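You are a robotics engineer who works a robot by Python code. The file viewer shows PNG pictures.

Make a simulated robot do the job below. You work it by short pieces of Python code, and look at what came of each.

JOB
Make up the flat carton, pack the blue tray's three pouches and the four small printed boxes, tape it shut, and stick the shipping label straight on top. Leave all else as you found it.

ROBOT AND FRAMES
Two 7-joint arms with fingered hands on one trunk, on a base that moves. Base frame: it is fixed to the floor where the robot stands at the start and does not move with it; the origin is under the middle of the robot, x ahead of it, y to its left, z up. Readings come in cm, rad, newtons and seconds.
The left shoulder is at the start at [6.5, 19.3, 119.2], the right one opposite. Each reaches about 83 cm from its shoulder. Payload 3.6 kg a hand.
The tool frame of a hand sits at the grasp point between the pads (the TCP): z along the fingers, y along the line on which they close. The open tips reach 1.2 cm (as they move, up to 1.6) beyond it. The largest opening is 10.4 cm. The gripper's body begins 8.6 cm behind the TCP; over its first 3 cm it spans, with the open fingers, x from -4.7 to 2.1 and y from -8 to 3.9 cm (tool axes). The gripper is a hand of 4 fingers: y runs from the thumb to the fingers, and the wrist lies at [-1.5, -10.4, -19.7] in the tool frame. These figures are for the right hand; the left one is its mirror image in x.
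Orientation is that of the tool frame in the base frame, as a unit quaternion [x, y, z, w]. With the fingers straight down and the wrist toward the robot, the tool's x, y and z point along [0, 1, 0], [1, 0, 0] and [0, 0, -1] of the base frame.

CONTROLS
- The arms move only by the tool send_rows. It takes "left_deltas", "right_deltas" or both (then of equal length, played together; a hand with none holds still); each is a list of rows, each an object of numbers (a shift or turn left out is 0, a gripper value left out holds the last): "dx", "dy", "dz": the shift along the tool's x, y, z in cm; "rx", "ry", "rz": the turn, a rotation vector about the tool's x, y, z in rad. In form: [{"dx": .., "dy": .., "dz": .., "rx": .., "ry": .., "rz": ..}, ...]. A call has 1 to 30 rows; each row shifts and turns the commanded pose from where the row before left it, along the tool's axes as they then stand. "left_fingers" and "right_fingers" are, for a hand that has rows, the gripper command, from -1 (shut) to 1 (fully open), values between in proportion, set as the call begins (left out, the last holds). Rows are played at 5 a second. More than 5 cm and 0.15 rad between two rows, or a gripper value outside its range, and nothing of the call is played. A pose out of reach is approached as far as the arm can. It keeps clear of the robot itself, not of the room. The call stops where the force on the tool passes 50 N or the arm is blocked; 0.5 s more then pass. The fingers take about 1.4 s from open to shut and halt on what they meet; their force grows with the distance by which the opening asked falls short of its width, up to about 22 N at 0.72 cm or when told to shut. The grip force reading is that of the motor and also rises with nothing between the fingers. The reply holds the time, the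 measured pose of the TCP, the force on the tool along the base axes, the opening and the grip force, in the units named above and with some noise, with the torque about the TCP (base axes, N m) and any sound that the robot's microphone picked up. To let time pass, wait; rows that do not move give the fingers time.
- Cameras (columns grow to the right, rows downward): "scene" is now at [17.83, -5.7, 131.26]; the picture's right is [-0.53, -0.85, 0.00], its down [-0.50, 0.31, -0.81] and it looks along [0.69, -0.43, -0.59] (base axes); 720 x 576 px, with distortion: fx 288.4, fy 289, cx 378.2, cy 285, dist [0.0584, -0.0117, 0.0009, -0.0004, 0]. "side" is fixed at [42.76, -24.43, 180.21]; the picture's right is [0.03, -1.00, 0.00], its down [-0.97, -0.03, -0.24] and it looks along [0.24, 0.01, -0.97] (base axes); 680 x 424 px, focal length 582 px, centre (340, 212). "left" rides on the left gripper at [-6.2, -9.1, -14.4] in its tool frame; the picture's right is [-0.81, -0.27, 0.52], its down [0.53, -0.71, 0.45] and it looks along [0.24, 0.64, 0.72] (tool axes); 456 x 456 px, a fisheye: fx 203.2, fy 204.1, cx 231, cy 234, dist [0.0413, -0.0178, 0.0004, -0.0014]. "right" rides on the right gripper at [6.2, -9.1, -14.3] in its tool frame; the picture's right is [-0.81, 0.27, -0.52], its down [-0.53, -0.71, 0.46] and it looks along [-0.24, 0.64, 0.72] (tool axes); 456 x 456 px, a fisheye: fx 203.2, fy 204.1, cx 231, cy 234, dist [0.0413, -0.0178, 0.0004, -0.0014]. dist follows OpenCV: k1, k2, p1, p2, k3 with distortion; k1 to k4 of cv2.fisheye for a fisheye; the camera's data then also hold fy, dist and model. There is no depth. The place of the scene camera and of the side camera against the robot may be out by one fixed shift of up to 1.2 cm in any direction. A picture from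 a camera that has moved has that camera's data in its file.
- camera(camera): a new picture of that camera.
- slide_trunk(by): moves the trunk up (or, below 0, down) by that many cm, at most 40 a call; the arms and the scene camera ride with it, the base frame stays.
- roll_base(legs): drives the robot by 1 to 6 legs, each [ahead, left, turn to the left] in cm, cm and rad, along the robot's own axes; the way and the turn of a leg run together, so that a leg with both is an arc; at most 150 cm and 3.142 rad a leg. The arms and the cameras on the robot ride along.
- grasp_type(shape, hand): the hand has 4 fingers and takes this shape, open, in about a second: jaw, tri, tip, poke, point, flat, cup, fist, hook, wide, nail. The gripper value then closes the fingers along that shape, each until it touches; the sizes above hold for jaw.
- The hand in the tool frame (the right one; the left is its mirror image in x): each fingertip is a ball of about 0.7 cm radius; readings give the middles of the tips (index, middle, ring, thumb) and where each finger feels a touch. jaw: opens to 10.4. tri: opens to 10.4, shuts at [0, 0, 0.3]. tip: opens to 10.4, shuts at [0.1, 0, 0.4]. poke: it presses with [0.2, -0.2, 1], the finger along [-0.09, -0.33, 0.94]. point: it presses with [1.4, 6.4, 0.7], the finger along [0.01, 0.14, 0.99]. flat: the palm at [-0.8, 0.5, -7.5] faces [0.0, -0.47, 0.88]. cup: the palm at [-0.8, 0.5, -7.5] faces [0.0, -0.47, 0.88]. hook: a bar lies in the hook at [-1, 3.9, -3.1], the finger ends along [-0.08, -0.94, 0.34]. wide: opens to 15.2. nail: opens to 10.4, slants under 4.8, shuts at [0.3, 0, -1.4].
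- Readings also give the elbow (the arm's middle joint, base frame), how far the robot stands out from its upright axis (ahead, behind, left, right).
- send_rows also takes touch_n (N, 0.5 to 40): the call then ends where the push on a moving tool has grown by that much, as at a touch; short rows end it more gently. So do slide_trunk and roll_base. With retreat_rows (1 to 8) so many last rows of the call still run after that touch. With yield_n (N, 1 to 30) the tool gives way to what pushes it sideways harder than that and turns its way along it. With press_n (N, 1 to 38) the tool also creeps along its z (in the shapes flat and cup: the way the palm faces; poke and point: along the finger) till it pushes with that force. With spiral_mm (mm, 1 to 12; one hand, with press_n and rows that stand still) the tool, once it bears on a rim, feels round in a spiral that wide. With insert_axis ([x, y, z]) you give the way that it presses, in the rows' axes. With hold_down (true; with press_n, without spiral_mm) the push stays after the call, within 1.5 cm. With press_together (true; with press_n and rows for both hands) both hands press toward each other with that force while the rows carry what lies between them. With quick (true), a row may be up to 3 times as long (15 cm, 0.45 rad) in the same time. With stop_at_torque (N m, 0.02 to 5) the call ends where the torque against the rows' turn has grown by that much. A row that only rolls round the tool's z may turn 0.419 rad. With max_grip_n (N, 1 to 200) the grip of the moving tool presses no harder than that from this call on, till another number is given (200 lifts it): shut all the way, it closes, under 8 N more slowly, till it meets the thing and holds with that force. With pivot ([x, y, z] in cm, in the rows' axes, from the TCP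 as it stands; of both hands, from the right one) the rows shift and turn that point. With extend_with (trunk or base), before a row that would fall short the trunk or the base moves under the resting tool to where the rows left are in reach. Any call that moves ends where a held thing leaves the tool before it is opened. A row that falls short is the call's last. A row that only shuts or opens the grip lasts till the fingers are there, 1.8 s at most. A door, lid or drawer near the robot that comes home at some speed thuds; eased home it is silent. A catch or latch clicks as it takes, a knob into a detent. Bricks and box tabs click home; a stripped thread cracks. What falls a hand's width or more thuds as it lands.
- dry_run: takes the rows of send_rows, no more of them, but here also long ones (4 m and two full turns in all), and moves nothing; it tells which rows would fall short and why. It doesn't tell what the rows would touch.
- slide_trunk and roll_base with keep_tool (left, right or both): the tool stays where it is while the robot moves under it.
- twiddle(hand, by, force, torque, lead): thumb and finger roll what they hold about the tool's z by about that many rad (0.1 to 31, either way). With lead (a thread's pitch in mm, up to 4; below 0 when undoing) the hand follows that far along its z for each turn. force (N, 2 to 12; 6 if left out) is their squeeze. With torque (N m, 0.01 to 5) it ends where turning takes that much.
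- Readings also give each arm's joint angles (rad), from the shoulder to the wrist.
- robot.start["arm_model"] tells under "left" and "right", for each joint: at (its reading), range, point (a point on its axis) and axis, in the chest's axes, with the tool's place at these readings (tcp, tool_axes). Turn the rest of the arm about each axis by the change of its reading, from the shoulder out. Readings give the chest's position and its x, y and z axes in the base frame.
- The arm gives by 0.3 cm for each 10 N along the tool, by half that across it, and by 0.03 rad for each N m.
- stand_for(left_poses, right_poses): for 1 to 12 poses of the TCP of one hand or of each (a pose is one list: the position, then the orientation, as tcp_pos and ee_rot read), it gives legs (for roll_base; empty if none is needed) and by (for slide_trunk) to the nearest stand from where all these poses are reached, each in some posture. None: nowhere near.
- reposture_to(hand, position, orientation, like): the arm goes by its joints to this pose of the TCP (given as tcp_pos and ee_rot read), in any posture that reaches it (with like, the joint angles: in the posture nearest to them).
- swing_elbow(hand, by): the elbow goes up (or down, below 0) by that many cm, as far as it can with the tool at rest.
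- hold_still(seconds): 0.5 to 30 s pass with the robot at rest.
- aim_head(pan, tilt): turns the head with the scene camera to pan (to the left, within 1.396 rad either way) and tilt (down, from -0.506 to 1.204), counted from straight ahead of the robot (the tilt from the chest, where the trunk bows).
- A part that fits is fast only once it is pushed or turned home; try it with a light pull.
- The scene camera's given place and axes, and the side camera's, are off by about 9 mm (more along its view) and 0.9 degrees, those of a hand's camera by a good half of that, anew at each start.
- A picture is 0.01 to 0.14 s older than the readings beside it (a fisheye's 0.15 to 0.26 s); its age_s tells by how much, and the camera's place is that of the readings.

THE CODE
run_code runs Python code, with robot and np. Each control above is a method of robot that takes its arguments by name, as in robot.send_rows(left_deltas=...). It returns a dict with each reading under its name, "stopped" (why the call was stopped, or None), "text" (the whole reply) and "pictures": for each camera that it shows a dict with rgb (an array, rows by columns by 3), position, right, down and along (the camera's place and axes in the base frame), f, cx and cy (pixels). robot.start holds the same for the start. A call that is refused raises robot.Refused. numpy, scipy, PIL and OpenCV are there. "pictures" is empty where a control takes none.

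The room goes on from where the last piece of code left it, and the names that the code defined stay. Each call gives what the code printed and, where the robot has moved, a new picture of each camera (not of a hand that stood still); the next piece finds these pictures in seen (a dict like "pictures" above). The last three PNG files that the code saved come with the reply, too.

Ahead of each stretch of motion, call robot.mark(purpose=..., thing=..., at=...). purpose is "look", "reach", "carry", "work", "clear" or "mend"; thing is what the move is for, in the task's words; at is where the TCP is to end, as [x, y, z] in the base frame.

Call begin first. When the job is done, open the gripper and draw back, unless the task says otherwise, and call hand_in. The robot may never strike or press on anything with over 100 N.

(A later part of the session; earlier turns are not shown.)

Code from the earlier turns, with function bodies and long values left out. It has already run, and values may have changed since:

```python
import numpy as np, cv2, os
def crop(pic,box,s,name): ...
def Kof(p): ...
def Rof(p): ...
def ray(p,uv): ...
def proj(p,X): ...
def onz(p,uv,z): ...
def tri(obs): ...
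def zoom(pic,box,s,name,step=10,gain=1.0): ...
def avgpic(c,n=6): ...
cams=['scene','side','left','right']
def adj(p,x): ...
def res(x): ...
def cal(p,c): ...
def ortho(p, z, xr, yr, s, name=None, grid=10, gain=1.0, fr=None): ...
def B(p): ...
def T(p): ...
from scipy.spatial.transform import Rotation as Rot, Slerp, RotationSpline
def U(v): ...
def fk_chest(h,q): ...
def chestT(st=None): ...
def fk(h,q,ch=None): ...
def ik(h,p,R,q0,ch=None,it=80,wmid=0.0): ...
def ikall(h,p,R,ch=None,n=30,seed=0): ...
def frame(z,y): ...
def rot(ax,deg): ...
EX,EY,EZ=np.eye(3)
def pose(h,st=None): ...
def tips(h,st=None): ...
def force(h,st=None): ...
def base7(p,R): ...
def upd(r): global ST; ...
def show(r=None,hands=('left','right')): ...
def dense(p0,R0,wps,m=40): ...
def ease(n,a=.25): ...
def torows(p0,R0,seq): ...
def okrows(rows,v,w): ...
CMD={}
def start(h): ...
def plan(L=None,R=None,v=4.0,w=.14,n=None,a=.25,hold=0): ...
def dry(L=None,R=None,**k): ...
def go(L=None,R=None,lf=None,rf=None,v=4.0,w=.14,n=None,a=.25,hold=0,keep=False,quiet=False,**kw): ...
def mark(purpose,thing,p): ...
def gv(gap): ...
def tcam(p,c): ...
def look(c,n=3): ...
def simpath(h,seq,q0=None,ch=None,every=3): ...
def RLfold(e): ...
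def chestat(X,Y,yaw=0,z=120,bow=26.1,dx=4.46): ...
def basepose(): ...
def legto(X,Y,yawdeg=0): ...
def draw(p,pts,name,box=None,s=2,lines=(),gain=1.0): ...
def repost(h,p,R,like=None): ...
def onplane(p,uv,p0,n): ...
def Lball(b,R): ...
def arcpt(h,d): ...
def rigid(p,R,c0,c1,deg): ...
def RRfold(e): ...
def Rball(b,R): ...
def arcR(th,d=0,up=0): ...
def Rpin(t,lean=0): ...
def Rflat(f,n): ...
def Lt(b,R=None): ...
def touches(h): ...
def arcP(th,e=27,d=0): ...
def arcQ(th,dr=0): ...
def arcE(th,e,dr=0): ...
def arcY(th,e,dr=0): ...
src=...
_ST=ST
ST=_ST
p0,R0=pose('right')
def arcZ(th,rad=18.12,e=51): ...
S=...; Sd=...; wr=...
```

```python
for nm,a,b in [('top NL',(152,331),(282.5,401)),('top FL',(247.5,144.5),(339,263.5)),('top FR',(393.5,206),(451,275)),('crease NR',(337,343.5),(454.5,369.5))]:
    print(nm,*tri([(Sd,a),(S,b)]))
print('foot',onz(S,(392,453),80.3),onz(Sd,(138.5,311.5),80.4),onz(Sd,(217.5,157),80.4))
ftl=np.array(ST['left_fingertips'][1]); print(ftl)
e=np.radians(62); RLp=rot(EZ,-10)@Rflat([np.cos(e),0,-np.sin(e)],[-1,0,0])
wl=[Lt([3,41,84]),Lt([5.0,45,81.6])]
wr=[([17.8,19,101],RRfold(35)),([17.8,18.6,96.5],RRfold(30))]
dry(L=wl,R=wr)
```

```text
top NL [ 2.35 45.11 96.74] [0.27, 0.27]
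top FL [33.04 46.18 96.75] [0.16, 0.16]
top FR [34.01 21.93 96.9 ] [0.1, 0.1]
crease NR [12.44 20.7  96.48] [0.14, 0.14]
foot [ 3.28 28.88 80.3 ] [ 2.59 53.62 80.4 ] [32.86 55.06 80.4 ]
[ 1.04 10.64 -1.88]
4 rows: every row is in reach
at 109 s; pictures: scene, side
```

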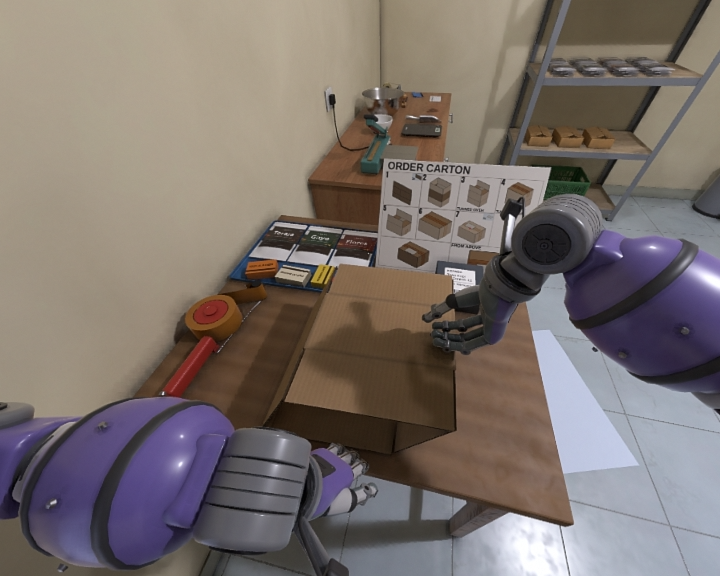

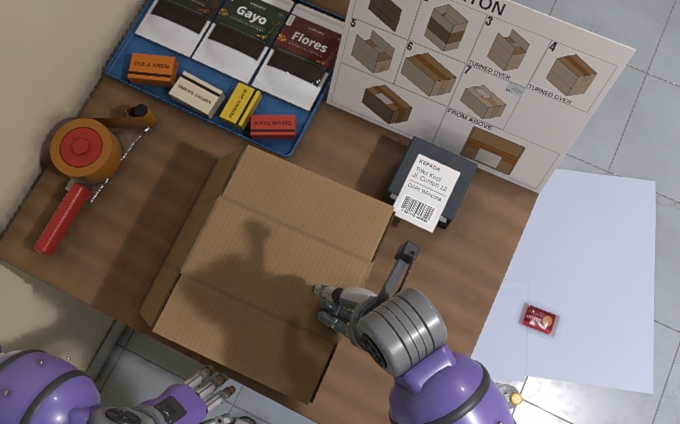

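```python
CMD.clear()
mark('reach','carton (bottom panel and top corner)',[16,20.5,96.7])
wr=[([16.5,19.3,100],RRfold(36)),([16.0,19.6,97.4],RRfold(38))]
r=go(L=wl,R=wr,v=2.5,keep=True,quiet=True)
r=go(L=[Lt([5.0,45,80.4])],v=.2,a=0,touch_n=5); print(tips('left')[1]); touches('left')
def arcZ(th,rad=18.1,e=51):
    t=np.radians(th); Y=29.4-rad*np.cos(t)
    return (np.array([16.0-(Y-21)*.04,Y,80.35+rad*np.sin(t)]),rot(EZ,2)@RRfold(e))
mark('work','carton (set the creases)',arcZ(137)[0])
wr=[arcZ(63,18.1,39),arcZ(72,18.15,43),arcZ(82,18.2,47),arcZ(92,18.15,50),arcZ(103,18.1),arcZ(114,18.1),arcZ(125,18.0),arcZ(137,17.9,52)]
if dry(R=wr,quiet=True):
    r=go(R=wr,v=1.6,keep=True,hold=2,touch_n=14); print(tips('right')); touches('left')
    S=look('scene',1); Sd=look('side',1); zoom(S,(130,240,480,470),3.5,'a.png',gain=1.3)
```

```text
t 112.1 stopped: stopped in row 6 (left hand): the force on the tool changed by as much as was asked; the commanded pose now lies on the row's line, as far along as the tool got
  > left_touch: [-, [1.06, 10.89, -1.53], -, -]
  > left joints allow a turn about the tool's z of: [3.84, -1.92]
  > stopped in row 6 (left hand): the force on the tool changed by as much as was asked; the commanded pose now lies on the row's line, as far along as the tool got
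left p [-4.78 45.85 85.15] z [-0.54  0.1  -0.83] y [ 0.82 -0.15 -0.55] F [-0.38  0.59  1.4 ] M [ 0.02 -0.1   0.  ] gap 9.58 grip 0.1
    q [ 0.69  1.08 -1.22  2.27  0.74 -1.36  0.99] elbow [-15.78  71.87 114.67]
    err left [0.13 0.16 0.38] 0.5 rows 6
[ 5.22 45.18 81.01]
[None, [1.06, 10.89, -1.53], None, None]
  touch at [ 5.18 45.13 80.43]
t 123.0 stopped: stopped in row 21 (right hand): the force on the tool changed by as much as was asked; the commanded pose now lies on the row's line, as far along as the tool got
  > left_touch: [-, [1.05, 10.86, -1.29], -, -]
  > right_touch: [-, [-1.18, 1.28, 1.18], -, -]
  > right joints allow a turn about the tool's z of: [0.873, -6.283]
  > stopped in row 21 (right hand): the force on the tool changed by as much as was asked; the commanded pose now lies on the row's line, as far along as the tool got
right p [15.34 41.82 93.41] z [-0.01  0.63 -0.78] y [ 0.03 -0.78 -0.63] F [-0.72 -3.2   2.  ] M [-0.05 -0.    0.01] gap 1.56 grip 0.2
    q [ 1.24 -0.03 -1.32  1.35  0.98 -1.65  2.82] elbow [  3.08  10.76 113.9 ]
    err right [ 0.2  -0.67  0.85] 1.1 rows 22
[[16.1  40.64 91.8 ]
 [14.28 40.83 92.15]
 [12.69 40.67 92.53]
 [15.29 43.17 94.16]]
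[None, [1.05, 10.86, -1.29], None, None]
  touch at [ 4.91 45.17 80.33]
at 123 s; pictures: scene, right, left, side, a.png
```

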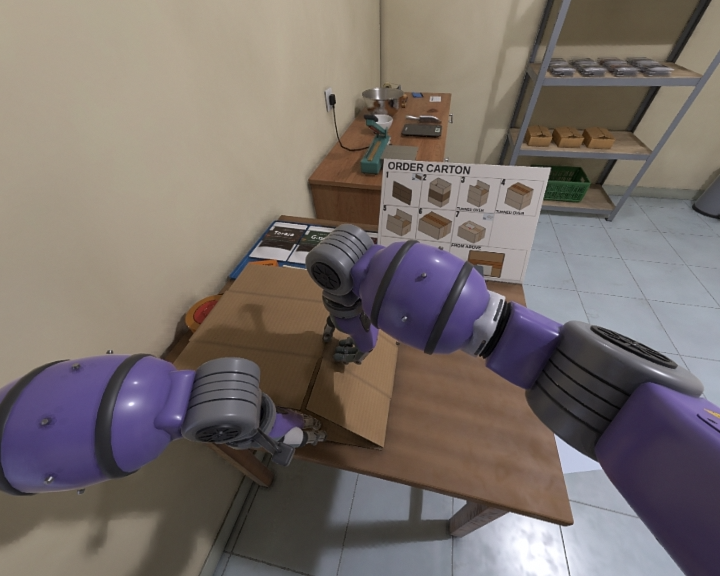

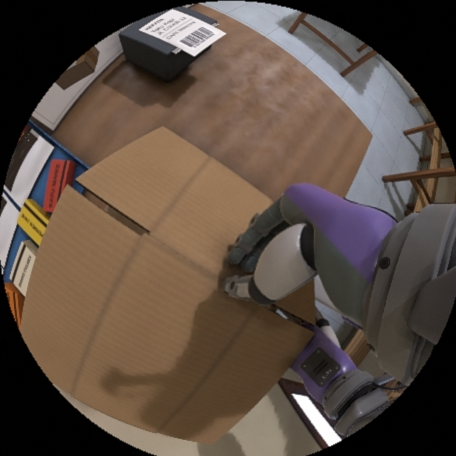

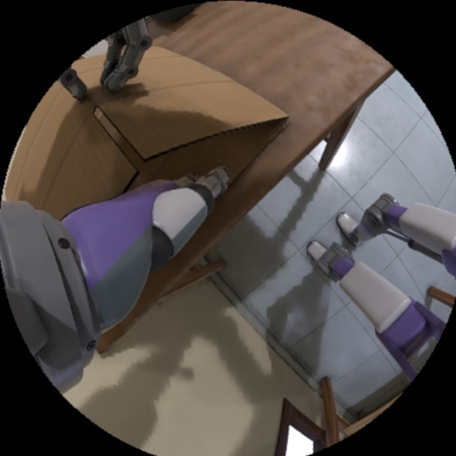

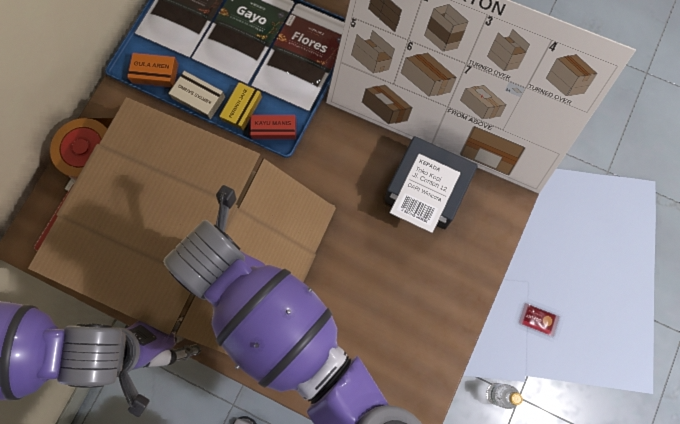

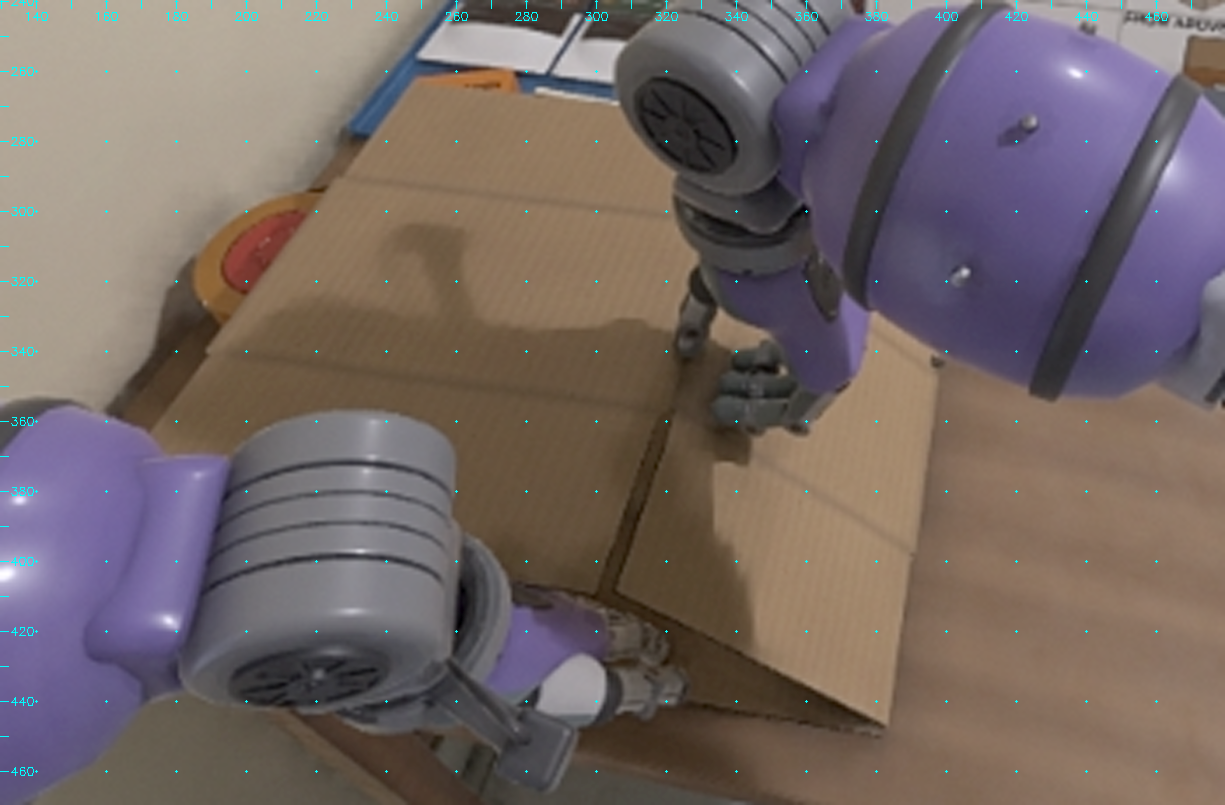

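```python
show(None)
for nm,a,b in [('top FL',(125.5,98.5),(247.5,263.5)),('crease FL',(95,149),(226.5,291)),('crease NL',(54,222),(189,340.5)),('top NR',(171.5,332),(301,409))]:
    print(nm,*tri([(Sd,a),(S,b)]))
print('foot',onz(S,(382.5,447.5),80.4),onz(Sd,(335,207),80.4))
Lf=look('left'); zoom(Lf,(0,20,300,260),4.4,'a.png',gain=1.6)
```

```text
left p [-4.89 45.79 85.25] z [-0.54  0.1  -0.83] y [ 0.82 -0.14 -0.55] F [0.01 1.66 1.4 ] M [ 0.02 -0.13  0.05] gap 9.58 grip 0.1
    q [ 0.69  1.08 -1.22  2.27  0.74 -1.36  1.  ] elbow [-15.91  71.36 114.45]
right p [15.34 41.82 93.41] z [-0.01  0.63 -0.78] y [ 0.03 -0.78 -0.63] F [-0.72 -3.2   2.  ] M [-0.05 -0.    0.01] gap 1.56 grip 0.2
    q [ 1.24 -0.03 -1.32  1.35  0.98 -1.65  2.82] elbow [  3.08  10.76 113.9 ]
top FL [32.15 68.72 93.61] [0.09, 0.09]
crease FL [22.49 67.94 94.4 ] [0.05, 0.05]
crease NL [ 9.71 66.77 95.24] [0.08, 0.08]
top NR [ 3.13 43.58 92.55] [0.13, 0.13]
foot [ 3.73 30.7  80.4 ] [33.82 31.67 80.4 ]
at 123 s; pictures: a.png
```

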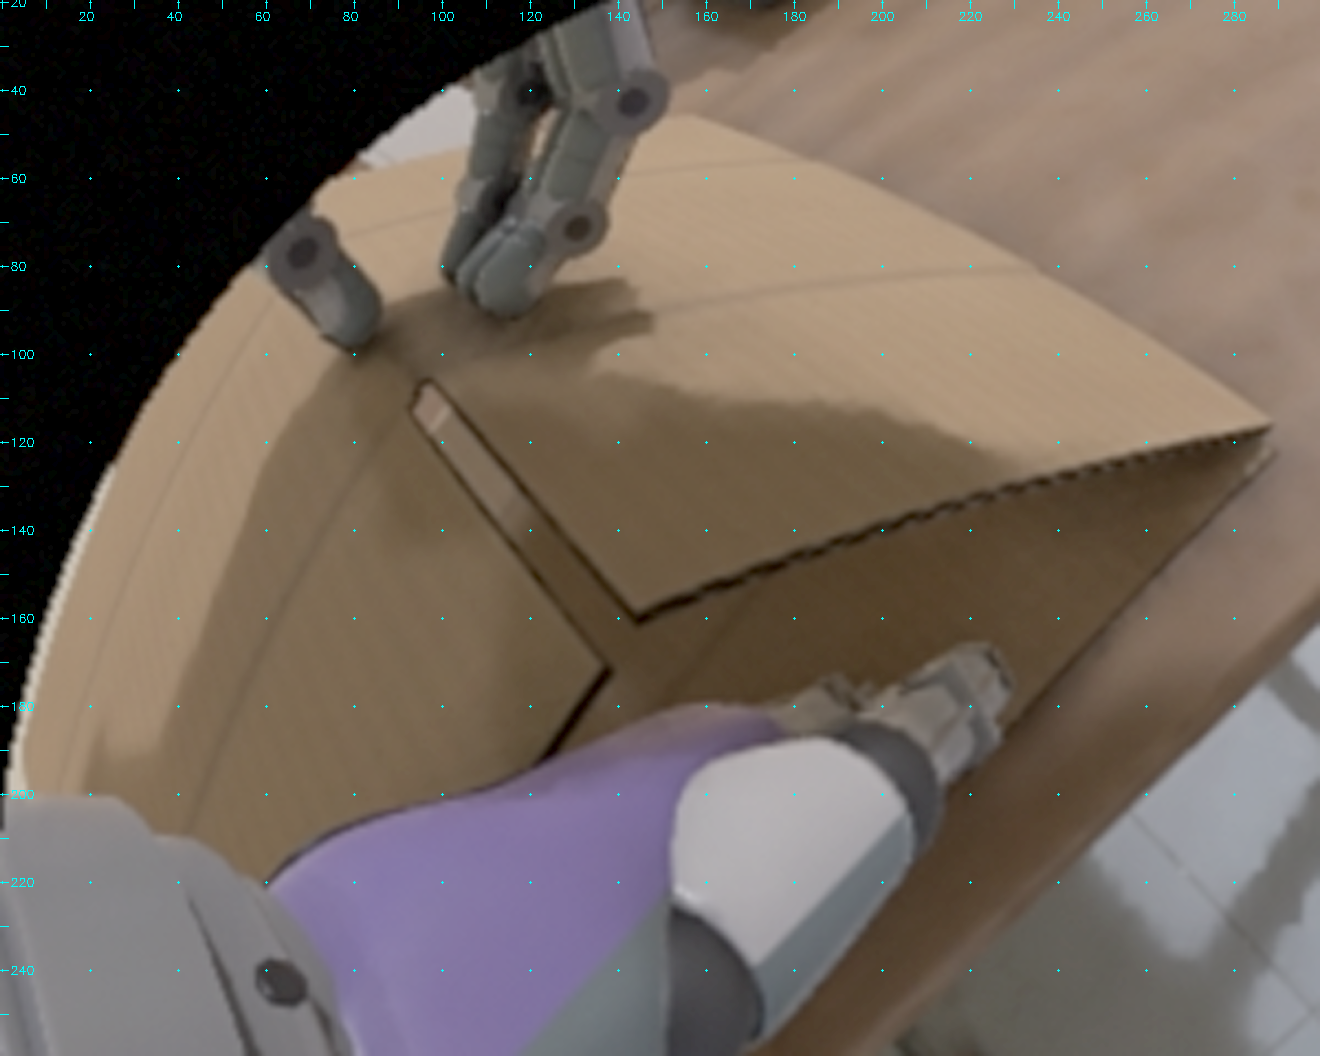

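```python
CMD.clear()
def arcZ(th,rad=18.1,e=51):
    t=np.radians(th); Y=31.0-rad*np.cos(t)
    return (np.array([16.0-(Y-21)*.04,Y,80.35+rad*np.sin(t)]),rot(EZ,2)@RRfold(e))
mark('clear','carton',[17,17,95])
wr=[arcZ(120,17.9),arcZ(108,18.1),arcZ(96,18.2,48),arcZ(84,18.3,42),arcZ(72,18.5,35),arcZ(60,19,28),([17,17,95],RRfold(20))]
if dry(R=wr,quiet=True):
    r=go(R=wr,v=2.2)
    P3={c:look(c,3) for c in cams}; S,Sd=P3['scene'],P3['side']
    zoom(S,(200,240,480,470),4.5,'b.png',gain=1.3); zoom(Sd,(80,100,400,400),4,'c.png')
```

```text
t 126.7 stopped: None
  > left_touch: [-, [1.05, 10.77, -1.26], -, -]
  > right joints allow a turn about the tool's z of: [1.745, -1.222]
right p [17.26 17.07 94.93] z [-0.    0.94 -0.34] y [-0.   -0.34 -0.94] F [ 0.85 -0.16 -0.6 ] M [0.03 0.01 0.  ] gap 1.58 grip 0.0
    q [ 0.85  0.81 -0.85  1.72  1.45 -1.26  2.19] elbow [ -8.35 -14.11 111.77]
    err right [ 0.26  0.07 -0.07] 0.3 rows 16
at 127 s; pictures: scene, right, side, b.png, c.png
```

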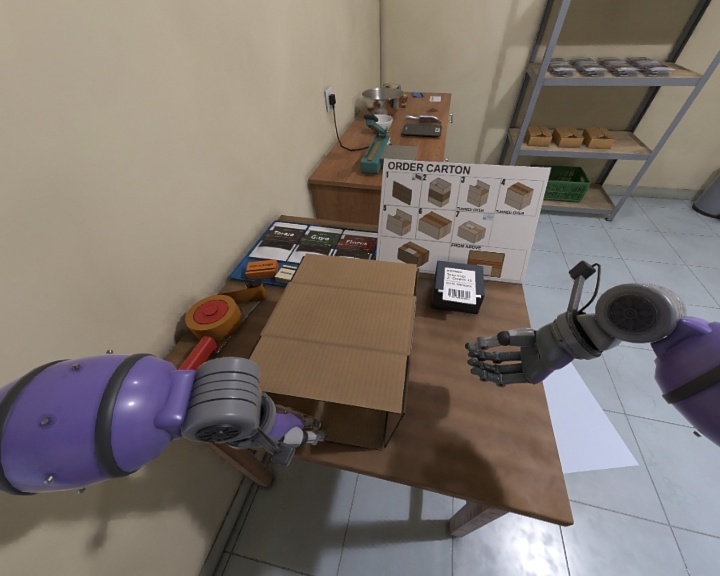

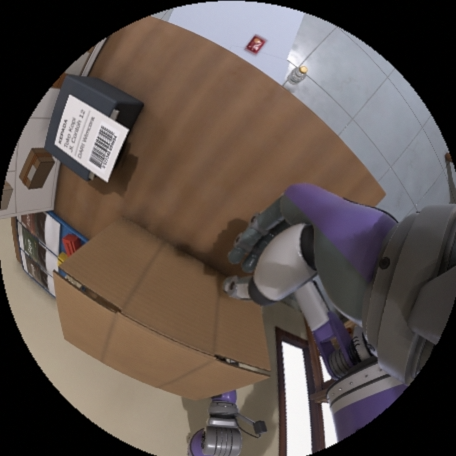

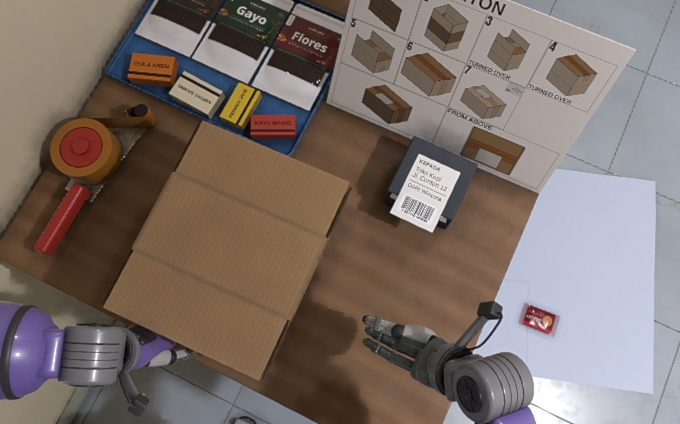

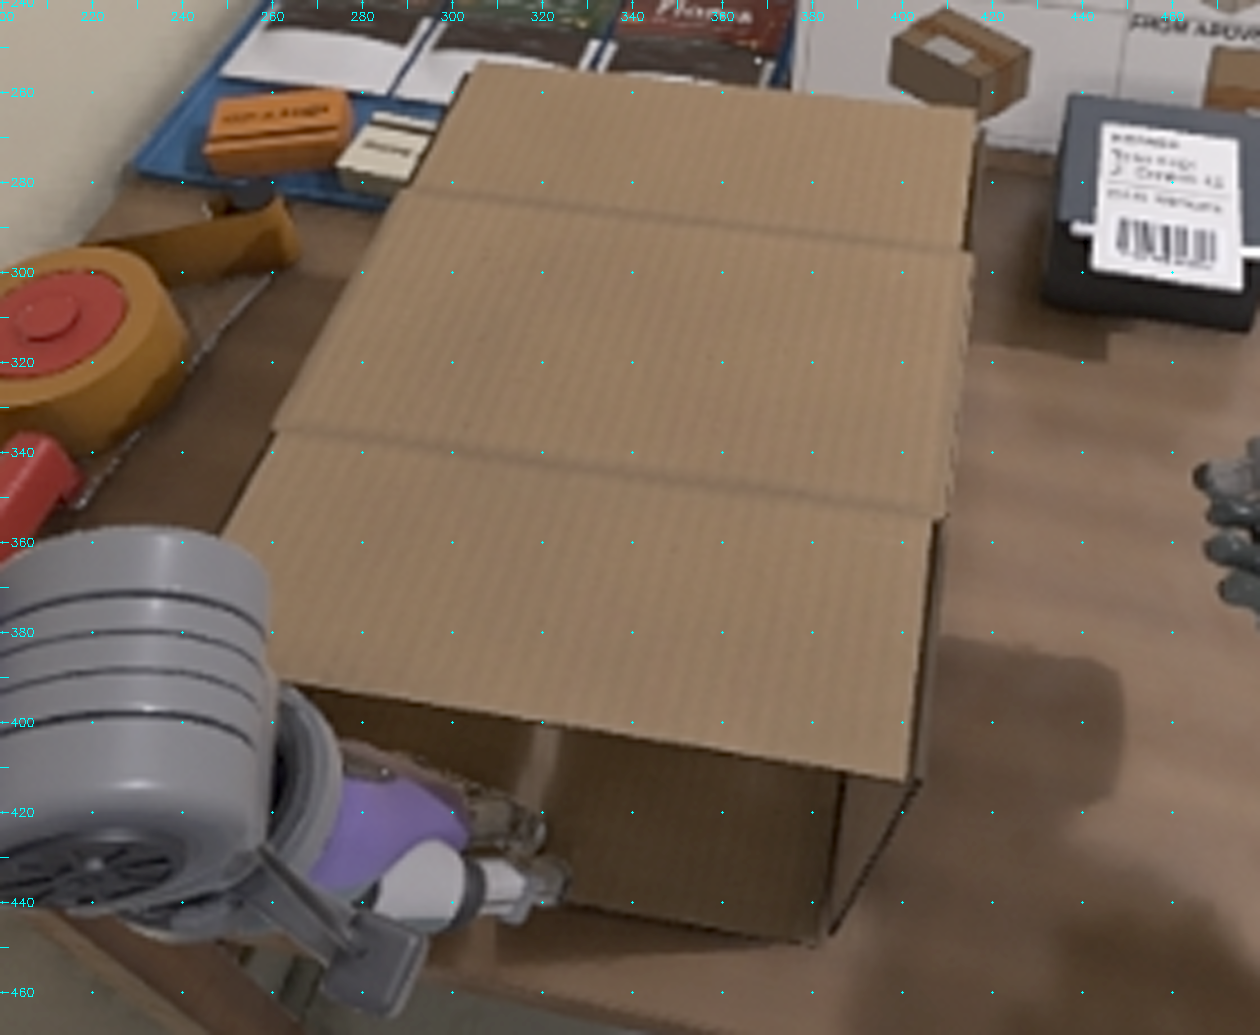

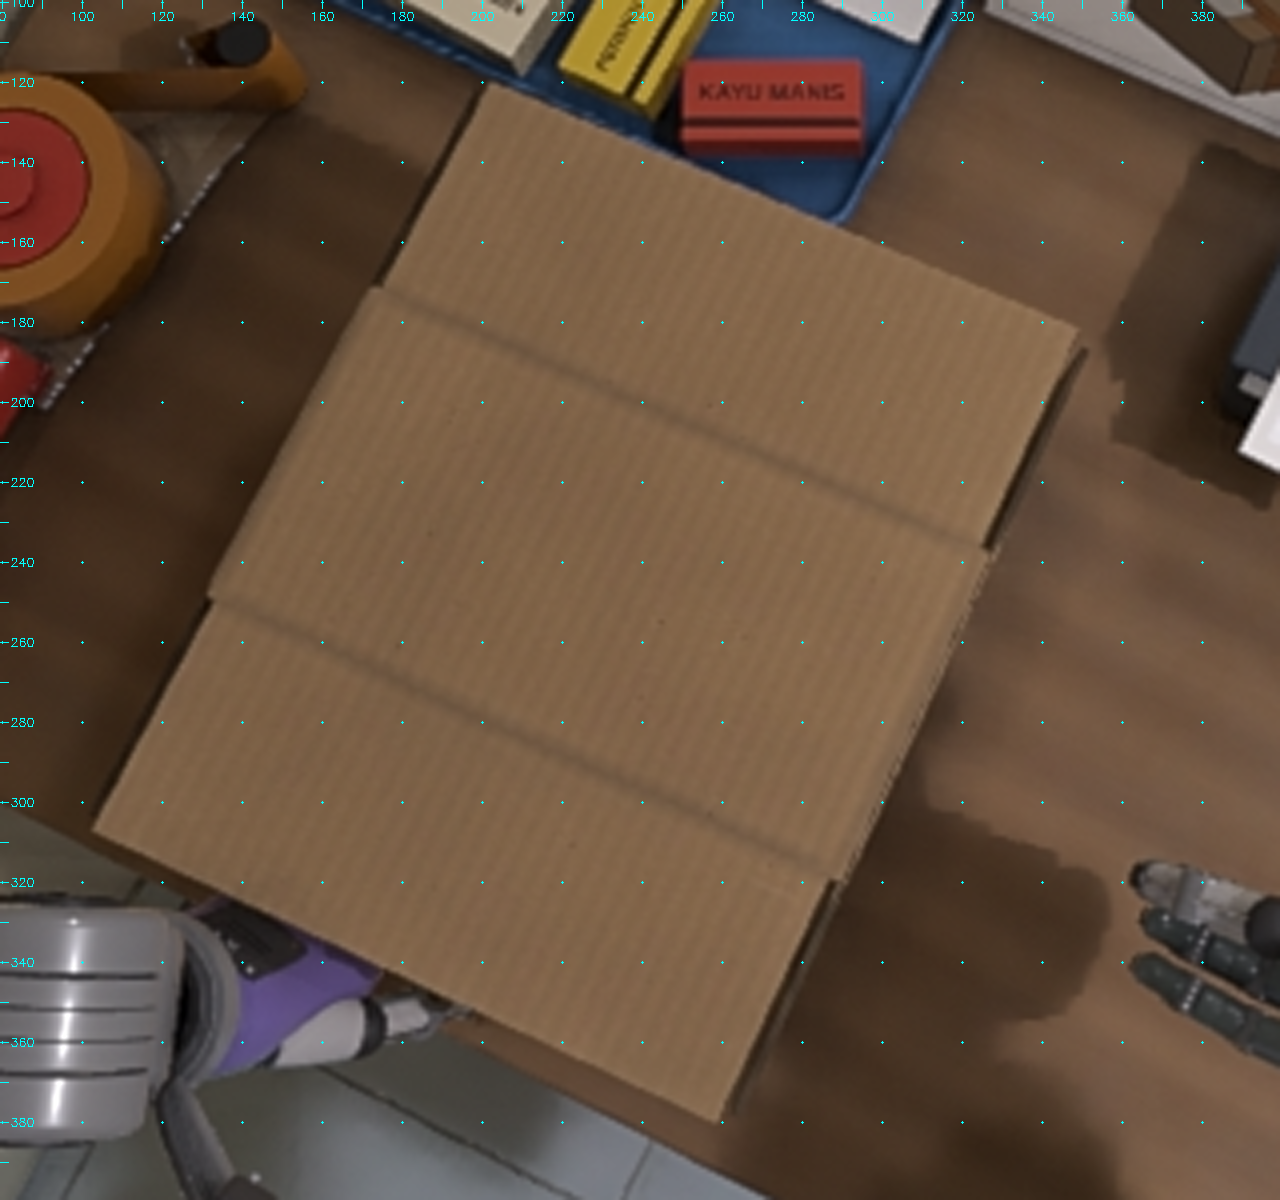

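```python
for nm,a,b in [('top FL',(201.5,120.5),(305.5,253)),('top FR',(349,181),(416.5,264)),('top NR',(259,380),(401,413)),('crease NL',(131.5,248.5),(260,335.5)),('crease FL',(171.5,171.5),(288.5,281)),('crease FR',(328,237),(416,296)),('crease NR',(290.5,320.5),(409.5,354.5))]:
    print(nm,*tri([(Sd,a),(S,b)]))
print('foot',onz(S,(381,449.5),80.3),onz(S,(384,447.5),80.6))
def Rpress(side,phi,yaw=0):
    # side +1: left hand (points -Y); phi: where the wrist is, 0 toward robot, 90 up
    f=np.radians(phi); w=np.array([-np.cos(f),0,np.sin(f)])
    return rot(EZ,yaw)@frame([0,-side,0],-w)
for h,side,p,phi in [('left',1,[17,57,89.5],90),('left',1,[17,57,89.5],0),('left',1,[17,42,89.5],90),('left',1,[17,42,89.5],0),('left',1,[17,42,95.5],0),('left',1,[17,42,95.5],90),('right',-1,[17,17,89.5],90),('right',-1,[17,17,95.5],0)]:
    print(h,p,phi)
    for o in ikall(h,p,Rpress(side,phi),n=12)[:3]: print('   m %.2f'%o[0],o[1],o[2].round(),o[3].round())
```

```text
top FL [32.86 53.6  98.69] [0.11, 0.11]
top FR [34.1  29.35 98.63] [0.1, 0.1]
top NR [ 3.37 28.04 98.32] [0.12, 0.12]
crease NL [11.28 53.08 98.29] [0.12, 0.12]
crease FL [23.8  53.5  98.88] [0.1, 0.1]
crease FR [25.25 28.42 98.35] [0.11, 0.11]
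crease NR [12.35 27.93 98.59] [0.22, 0.22]
foot [ 3.42 30.92 80.3 ] [ 3.76 30.43 80.6 ]
left [17, 57, 89.5] 90
   m 0.52 [ 0.93  0.86 -0.97  0.71 -0.96  1.49 -2.09] [ -8.  68. 113.] [ 15.  77. 100.]
   m 0.37 [ 0.79  0.74 -0.44  0.71  1.76 -1.64  1.12] [ -9.  66. 111.] [ 15.  77. 100.]
left [17, 57, 89.5] 0
   m 0.31 [ 0.79  0.7  -1.22  0.35  0.19  1.5   2.35] [ -9.  64. 108.] [ 7. 77. 88.]
   m 0.31 [ 0.92  0.7  -1.91  0.34 -2.34 -1.56 -0.89] [ -8.  63. 109.] [ 7. 77. 88.]
   m 0.30 [ 0.71  0.44  0.7   0.34  1.46 -1.7  -0.58] [ -9.  61. 106.] [ 7. 77. 88.]
left [17, 42, 89.5] 90
   m 0.89 [ 0.79  0.85 -0.95  1.27 -1.09  1.12 -1.69] [-11.  67. 111.] [ 15.  62. 100.]
   m 0.71 [ 0.62  0.72 -0.57  1.27  1.78 -1.3   1.52] [-12.  65. 108.] [ 15.  62. 100.]
   m 0.20 [ 1.47 -0.2   2.13  1.27 -1.13 -1.79  0.28] [  5.  42. 118.] [ 15.  62. 100.]
left [17, 42, 89.5] 0
   m 0.98 [ 0.75  0.84 -1.37  1.13  0.45  0.93  2.02] [-12.  67. 110.] [ 7. 62. 88.]
   m 0.60 [ 0.31  0.2   0.26  1.13  1.84 -1.28 -0.31] [-18.  52.  99.] [ 7. 62. 88.]
   m 0.52 [ 0.98  0.84 -1.81  1.13 -2.34 -1.03 -1.29] [ -9.  67. 112.] [ 7. 62. 88.]
left [17, 42, 95.5] 0
   m 0.99 [ 0.79  1.   -1.36  1.42  0.5   0.78  2.01] [-13.  70. 113.] [ 7. 62. 94.]
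   m 0.71 [ 0.22  0.31  0.16  1.42  1.92 -1.13 -0.11] [-21.  55. 100.] [ 7. 62. 94.]
   m 0.50 [ 1.05  1.   -1.75  1.42 -2.36 -0.87 -1.29] [-10.  70. 116.] [ 7. 62. 94.]
left [17, 42, 95.5] 90
   m 0.89 [ 0.85  0.96 -0.95  1.46 -1.07  1.12 -1.54] [-11.  70. 114.] [ 15.  62. 106.]
   m 0.74 [ 0.67  0.85 -0.63  1.46  1.87 -1.27  1.67] [-12.  68. 111.] [ 15.  62. 106.]
   m 0.21 [ 1.71 -0.19  2.28  1.46 -1.35 -1.75  0.21] [  7.  42. 125.] [ 15.  62. 106.]
right [17, 17, 89.5] 90
   m 1.02 [ 0.8   0.79 -1.    1.39 -1.18  0.99 -1.53] [ -9. -14. 110.] [ 16.  -3. 100.]
   m 0.83 [ 0.62  0.67 -0.65  1.39  1.71 -1.18  1.67] [-11. -11. 107.] [ 15.  -3. 100.]
   m 0.06 [ 1.54 -0.34  2.23  1.39 -1.11 -1.69  0.28] [  5.  15. 120.] [ 16.  -3. 100.]
right [17, 17, 95.5] 0
   m 0.98 [ 0.81  0.93 -1.4   1.53  0.67  0.64  1.8 ] [-11. -16. 112.] [ 7. -3. 94.]
   m 0.66 [ 0.18  0.26  0.03  1.53  1.88 -0.96 -0.09] [-22.  -1.  99.] [ 7. -3. 94.]
   m 0.62 [ 1.    0.93 -1.69  1.53 -2.24 -0.73 -1.48] [ -9. -16. 114.] [ 7. -3. 94.]
at 127 s; pictures: none, as the robot has not moved
```

```python
CMD.clear()
mark('reach','carton (side walls)',[20,59,89.5])
r=go(L=[Lt([4,45.3,82.5]),Lt([-0.8,50,84.5])],v=3,quiet=True)
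r=upd(robot.grasp_type(shape='jaw',hand='left'))
RL35=Rpress(1,90,35)
wl=[([-4,59,90],Rot.from_matrix(pose('left')[1]).as_matrix()@Rot.from_rotvec(.45*Rot.from_matrix(pose('left')[1].T@RL35).as_rotvec()).as_matrix()),([10,62,90],RL35),([19.5,59.3,89.3],RL35)]
wr=[([18,13.5,89.3],Rpress(-1,90))]
rows,seq=plan(L=wl,R=wr); simpath('left',seq['left'],every=2)
print(np.array([np.r_[p+R@[0,4.2,.3],p+R@[0,-4.2,.3],p+R@[-6.2,-9.1,-14.4]] for p,R in seq['left']]))
dry(L=wl,R=wr)
```

```text
0 err 0.0 0.00 q [ 0.56  1.42 -1.17  2.47  0.77 -1.19  1.01] elb [-21.  76. 123.] wr [ -8.  53. 111.]
2 err 0.0 0.00 q [ 0.51  1.49 -1.09  2.41  0.9  -1.07  1.  ] elb [-21.  76. 125.] wr [ -7.  55. 111.]
4 err 0.0 0.00 q [ 0.47  1.57 -1.03  2.29  1.15 -0.91  0.95] elb [-22.  77. 127.] wr [ -5.  60. 111.]
6 err 0.0 0.00 q [ 0.43  1.63 -0.99  2.13  1.5  -0.78  0.82] elb [-23.  77. 129.] wr [ -4.  65. 110.]
8 err 0.0 0.00 q [ 0.41  1.63 -0.99  1.96  1.85 -0.75  0.69] elb [-23.  77. 129.] wr [ -3.  70. 109.]
10 err 0.0 0.00 q [ 0.4   1.6  -0.99  1.81  2.13 -0.76  0.63] elb [-22.  77. 128.] wr [ -3.  74. 107.]
12 err 0.0 0.00 q [ 0.36  1.57 -0.98  1.68  2.38 -0.78  0.61] elb [-22.  77. 127.] wr [ -3.  76. 106.]
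14 err 0.0 0.00 q [ 0.29  1.53 -0.93  1.59  2.58 -0.79  0.65] elb [-22.  76. 126.] wr [ -3.  78. 104.]
16 err 0.0 0.00 q [ 0.16  1.48 -0.8   1.53  2.73 -0.78  0.76] elb [-22.  76. 124.] wr [ -4.  79. 102.]
18 err 0.0 0.00 q [-0.02  1.39 -0.55  1.5   2.73 -0.75  0.98] elb [-23.  76. 122.] wr [ -3.  78. 101.]
20 err 0.0 0.00 q [-0.04  1.2  -0.3   1.45  2.42 -0.79  1.36] elb [-25.  74. 117.] wr [ -1.  77. 100.]
22 err 0.0 0.00 q [ 0.19  1.01 -0.28  1.34  2.09 -0.91  1.57] elb [-22.  71. 112.] wr [  4.  76. 100.]
24 err 0.0 0.00 q [ 0.29  0.9  -0.23  1.27  1.92 -1.    1.63] elb [-20.  69. 110.] wr [  7.  75. 100.]
[[ -7.43  50.6   86.44 -14.28  51.69  91.18 -10.95  45.16 106.18]
 [ -7.21  51.2   86.48 -14.03  52.08  91.29 -10.2   46.05 106.37]
 [ -6.88  52.03  86.52 -13.66  52.63  91.45  -9.16  47.35 106.62]
 [ -6.44  53.08  86.57 -13.12  53.32  91.65  -7.83  49.06 106.9 ]
 [ -5.87  54.32  86.62 -12.39  54.14  91.91  -6.25  51.22 107.15]
 [ -5.19  55.64  86.65 -11.46  55.02  92.2   -4.52  53.74 107.32]
 [ -4.47  56.85  86.66 -10.44  55.83  92.48  -2.9   56.26 107.37]
 [ -3.73  57.91  86.64  -9.34  56.55  92.74  -1.41  58.73 107.27]
 [ -2.95  58.81  86.59  -8.16  57.17  92.98  -0.07  61.11 107.04]
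 [ -2.14  59.52  86.51  -6.91  57.66  93.17   1.11  63.34 106.66]
 [ -1.32  60.05  86.39  -5.61  58.05  93.33   2.12  65.4  106.16]
 [ -0.52  60.52  86.28  -4.31  58.45  93.48   2.92  67.4  105.57]
 [  0.3   60.95  86.17  -2.97  58.88  93.62   3.54  69.3  104.91]
 [  1.18  61.31  86.08  -1.58  59.31  93.75   4.02  71.07 104.19]
 [  2.14  61.6   85.99  -0.11  59.75  93.87   4.4   72.68 103.41]
 [  3.23  61.81  85.92   1.47  60.19  93.97   4.74  74.09 102.61]
 [  4.47  61.95  85.87   3.19  60.61  94.06   5.07  75.28 101.78]
 [  5.91  62.    85.83   5.06  61.    94.13   5.45  76.23 100.95]
 [  7.57  61.96  85.8    7.12  61.36  94.17   5.93  76.9  100.14]
 [  9.5   61.82  85.8    9.4   61.67  94.2    6.57  77.29  99.34]
 [ 11.75  61.53  85.74  11.75  61.53  94.14   8.39  77.13  99.04]
 [ 14.47  60.76  85.54  14.47  60.76  93.94  11.12  76.36  98.84]
 [ 16.89  59.97  85.33  16.89  59.97  93.73  13.54  75.57  98.63]
 [ 18.65  59.38  85.18  18.65  59.38  93.58  15.3   74.98  98.48]
 [ 19.67  59.05  85.1   19.67  59.05  93.5   16.32  74.65  98.4 ]]
25 rows: every row is in reach
at 129 s; pictures: scene, left, side
```

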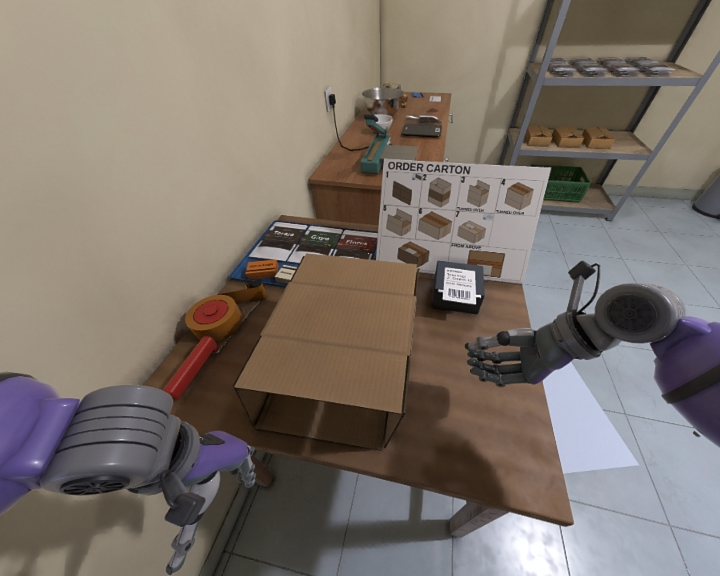

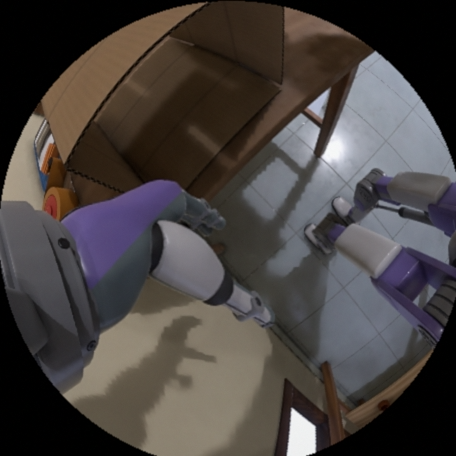

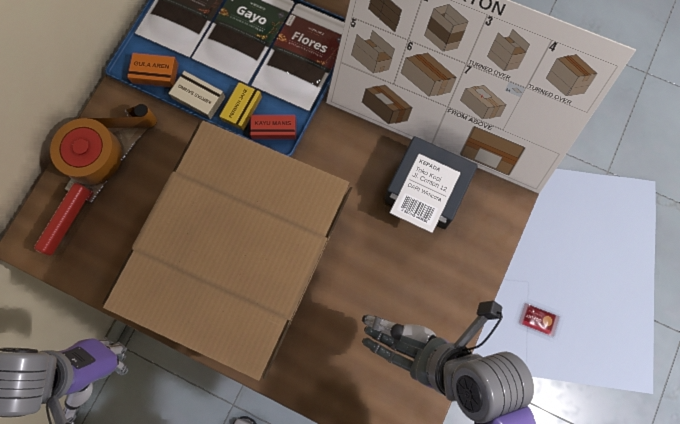

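```python
show(None,['left'])
def slerp(Ra,Rb,t): return Ra@Rot.from_rotvec(t*Rot.from_matrix(Ra.T@Rb).as_rotvec()).as_matrix()
RL50=Rpress(1,90,50)
wl=[([-3,57,89],slerp(pose('left')[1],RL50,.55)),([8,60.5,89.5],RL50),([19.6,59.2,89.3],RL50)]
rows,seq=plan(L=wl,R=wr); simpath('left',seq['left'],every=3)
print(np.array([np.r_[p+R@[2.8,4.2,0],p+R@[0,-4.2,.3],p+R@[-6.2,-9.1,-14.4]] for p,R in seq['left']])[::2])
dry(L=wl,R=wr)
Sd=look('side'); print('baseboard',[onz(Sd,uv,z) for uv,z in (((117,343),0),((95,385),0))]); zoom(Sd,(0,230,200,424),5,'a.png',gain=1.5)
```

```text
left p [-10.82  50.82  89.02] z [-0.55  0.1  -0.83] y [ 0.82 -0.14 -0.56] F [-0.24  0.77 -0.3 ] M [ 0.01 -0.02  0.01] gap 9.79 grip 0.1
    q [ 0.59  1.41 -1.21  2.49  0.73 -1.22  1.02] elbow [-20.52  75.78 122.2 ]
0 err 0.0 0.00 q [ 0.56  1.42 -1.17  2.48  0.76 -1.19  1.02] elb [-21.  76. 123.] wr [ -8.  52. 111.]
3 err 0.0 0.00 q [ 0.48  1.51 -1.07  2.39  0.94 -1.01  1.04] elb [-22.  76. 125.] wr [ -7.  56. 111.]
6 err 0.0 0.00 q [ 0.4   1.6  -1.01  2.22  1.31 -0.73  1.  ] elb [-22.  77. 128.] wr [ -5.  62. 109.]
9 err 0.0 0.00 q [ 0.34  1.64 -1.02  2.02  1.83 -0.56  0.81] elb [-23.  77. 129.] wr [ -5.  68. 107.]
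12 err 0.0 0.00 q [ 0.36  1.62 -1.1   1.87  2.4  -0.5   0.58] elb [-23.  77. 128.] wr [ -6.  72. 105.]
15 err 1.2 0.09 q [ 0.5   1.59 -1.32  1.77  2.83 -0.5   0.43] elb [-23.  77. 127.] wr [ -8.  75. 103.]
16 err 3.2 0.24 q [ 0.65  1.58 -1.49  1.74  2.83 -0.51  0.4 ] elb [-23.  77. 127.] wr [ -9.  75. 102.]
17 err 5.3 0.39 q [ 0.6   1.57 -1.46  1.7   2.83 -0.53  0.39] elb [-23.  77. 127.] wr [ -9.  76. 101.]
18 err 7.0 0.51 q [ 0.29  1.56 -1.16  1.67  2.83 -0.54  0.4 ] elb [-23.  76. 126.] wr [ -9.  76. 101.]
21 err 0.0 0.00 q [-0.5   1.13  0.03  1.75  2.33 -0.42  1.52] elb [-31.  74. 117.] wr [ -8.  72. 100.]
24 err 0.0 0.00 q [-0.03  1.02 -0.19  1.59  1.96 -0.56  1.87] elb [-25.  72. 112.] wr [  1.  71. 100.]
26 err 0.0 0.00 q [ 0.1   0.94 -0.2   1.51  1.83 -0.65  1.94] elb [-23.  70. 110.] wr [  4.  71. 100.]
[[ -6.88  53.19  86.61 -14.32  51.54  91.13 -11.02  45.01 106.14]
 [ -6.76  54.05  86.39 -13.87  51.86  91.2   -9.55  46.57 106.42]
 [ -6.52  55.34  86.01 -12.94  52.38  91.33  -7.23  49.38 106.72]
 [ -6.08  56.76  85.51 -11.39  53.07  91.57  -4.5   53.42 106.76]
 [ -5.49  57.85  85.06  -9.49  53.81  91.85  -2.26  57.69 106.38]
 [ -4.7   58.58  84.68  -7.31  54.6   92.15  -0.66  61.89 105.61]
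 [ -3.7   58.98  84.41  -4.95  55.47  92.45   0.28  65.76 104.5 ]
 [ -2.52  59.2   84.33  -2.55  56.54  92.78   0.52  69.22 103.19]
 [ -0.99  59.31  84.48  -0.02  57.81  93.16   0.29  72.07 101.83]
 [  1.26  59.18  84.79   2.92  59.06  93.49   0.11  73.97 100.45]
 [  4.58  58.68  85.16   6.58  60.05  93.68   0.53  74.63  99.1 ]
 [  9.43  58.12  85.26  11.46  60.08  93.66   4.18  74.27  98.56]
 [ 14.88  57.46  85.16  16.91  59.41  93.56   9.63  73.61  98.46]
 [ 17.8   57.06  85.1   19.83  59.01  93.5   12.55  73.21  98.4 ]]
27 rows: every row is in reach
baseboard [array([-14.95,  82.43,   0.  ]), array([-28.3 ,  81.92,   0.  ])]
at 129 s; pictures: scene, side, a.png
```

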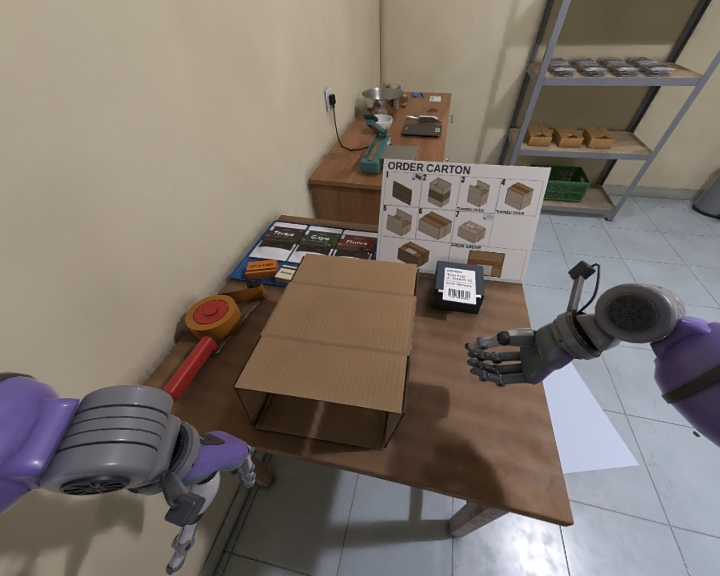

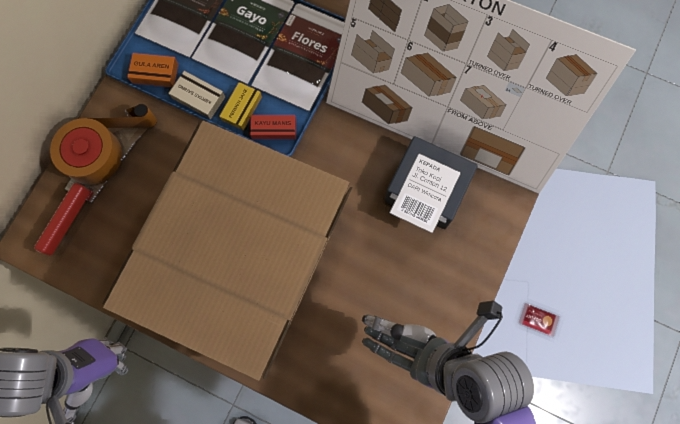

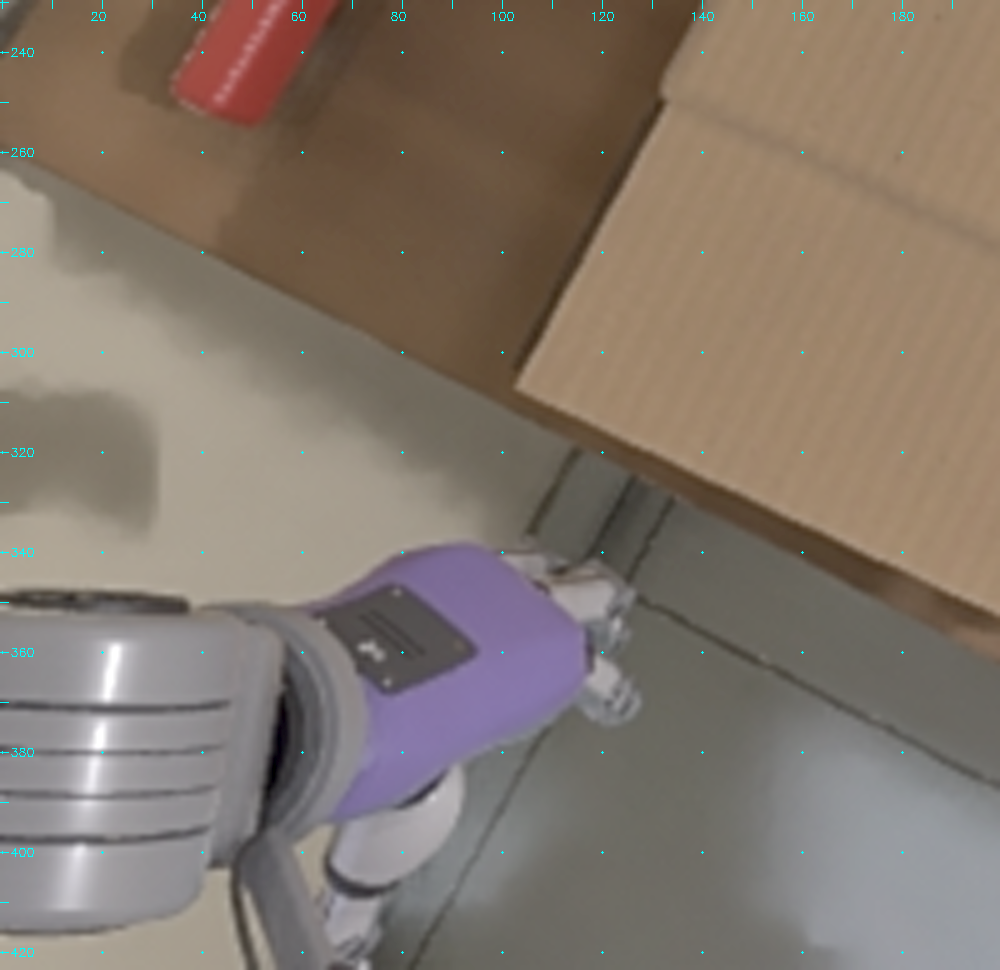

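```python
r=upd(robot.swing_elbow(hand='left',by=-13)); show(r,['left'])
Rint=rot(EZ,35)@RLfold(24)
R0=pose('left')[1]
wl=[([-3,57.5,89],slerp(R0,Rint,.4)),([6,61,89.5],slerp(R0,Rint,.8)),([18.5,59.8,89.3],Rint)]
rows,seq=plan(L=wl,R=wr); simpath('left',seq['left'],every=3)
print(np.array([np.r_[p+R@[2.8,4.2,0],p+R@[0,-4.2,.3],p+R@[-6.2,-9.1,-14.4]] for p,R in seq['left']])[::2])
dry(L=wl,R=wr)
```

```text
t 131.1 stopped: None
left p [-10.93  50.92  88.88] z [-0.55  0.1  -0.83] y [ 0.82 -0.14 -0.56] F [0.24 0.44 0.1 ] M [-0.01 -0.04  0.01] gap 9.82 grip 0.0
    q [-0.31  0.82 -0.06  2.48  0.64 -1.67  0.47] elbow [-32.45  68.01 109.34]
0 err 0.0 0.00 q [-0.3   0.93 -0.09  2.47  0.69 -1.58  0.58] elb [-31.  70. 112.] wr [ -8.  53. 111.]
3 err 0.0 0.00 q [-0.32  1.21 -0.08  2.35  0.93 -1.32  0.86] elb [-27.  74. 118.] wr [ -6.  57. 111.]
6 err 0.0 0.00 q [-0.41  1.33  0.04  2.15  1.21 -1.12  1.03] elb [-26.  76. 122.] wr [ -3.  63. 110.]
9 err 0.0 0.00 q [-0.39  1.28  0.11  1.98  1.4  -1.1   1.18] elb [-27.  75. 121.] wr [ -1.  68. 109.]
12 err 0.0 0.00 q [-0.36  1.2   0.16  1.85  1.5  -1.12  1.39] elb [-28.  75. 119.] wr [ -1.  72. 109.]
15 err 0.0 0.00 q [-0.2   1.14  0.07  1.76  1.53 -1.1   1.73] elb [-27.  74. 116.] wr [  1.  73. 108.]
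18 err 0.0 0.00 q [ 0.22  1.03 -0.2   1.6   1.44 -1.13  2.08] elb [-21.  72. 113.] wr [  7.  71. 107.]
20 err 0.0 0.00 q [ 0.34  0.98 -0.26  1.53  1.4  -1.14  2.17] elb [-19.  71. 112.] wr [  9.  70. 107.]
[[ -6.83  53.46  86.49 -14.27  51.75  90.99 -10.95  45.17 105.97]
 [ -6.08  55.09  86.32 -13.1   52.53  91.07  -8.58  47.05 106.18]
 [ -4.86  57.56  86.03 -10.91  53.74  91.25  -4.73  50.51 106.42]
 [ -3.58  59.74  85.75  -8.22  54.87  91.51  -0.89  54.49 106.5 ]
 [ -2.27  61.26  85.51  -5.28  55.79  91.8    2.42  58.44 106.37]
 [ -1.16  62.37  85.41  -2.4   56.79  92.18   4.82  62.41 106.14]
 [  0.13  63.02  85.45   0.63  57.83  92.61   6.6   66.15 105.79]
 [  2.3   62.91  85.51   4.4   58.57  92.95   8.43  69.11 105.24]
 [  6.78  61.77  85.51  10.19  58.69  93.08  11.74  70.79 104.46]
 [ 12.3   60.38  85.48  16.45  58.4   93.05  15.96  71.16 103.8 ]
 [ 15.23  59.59  85.46  19.64  58.18  93.01  18.16  71.1  103.47]]
21 rows: every row is in reach
at 133 s; pictures: scene, side
```

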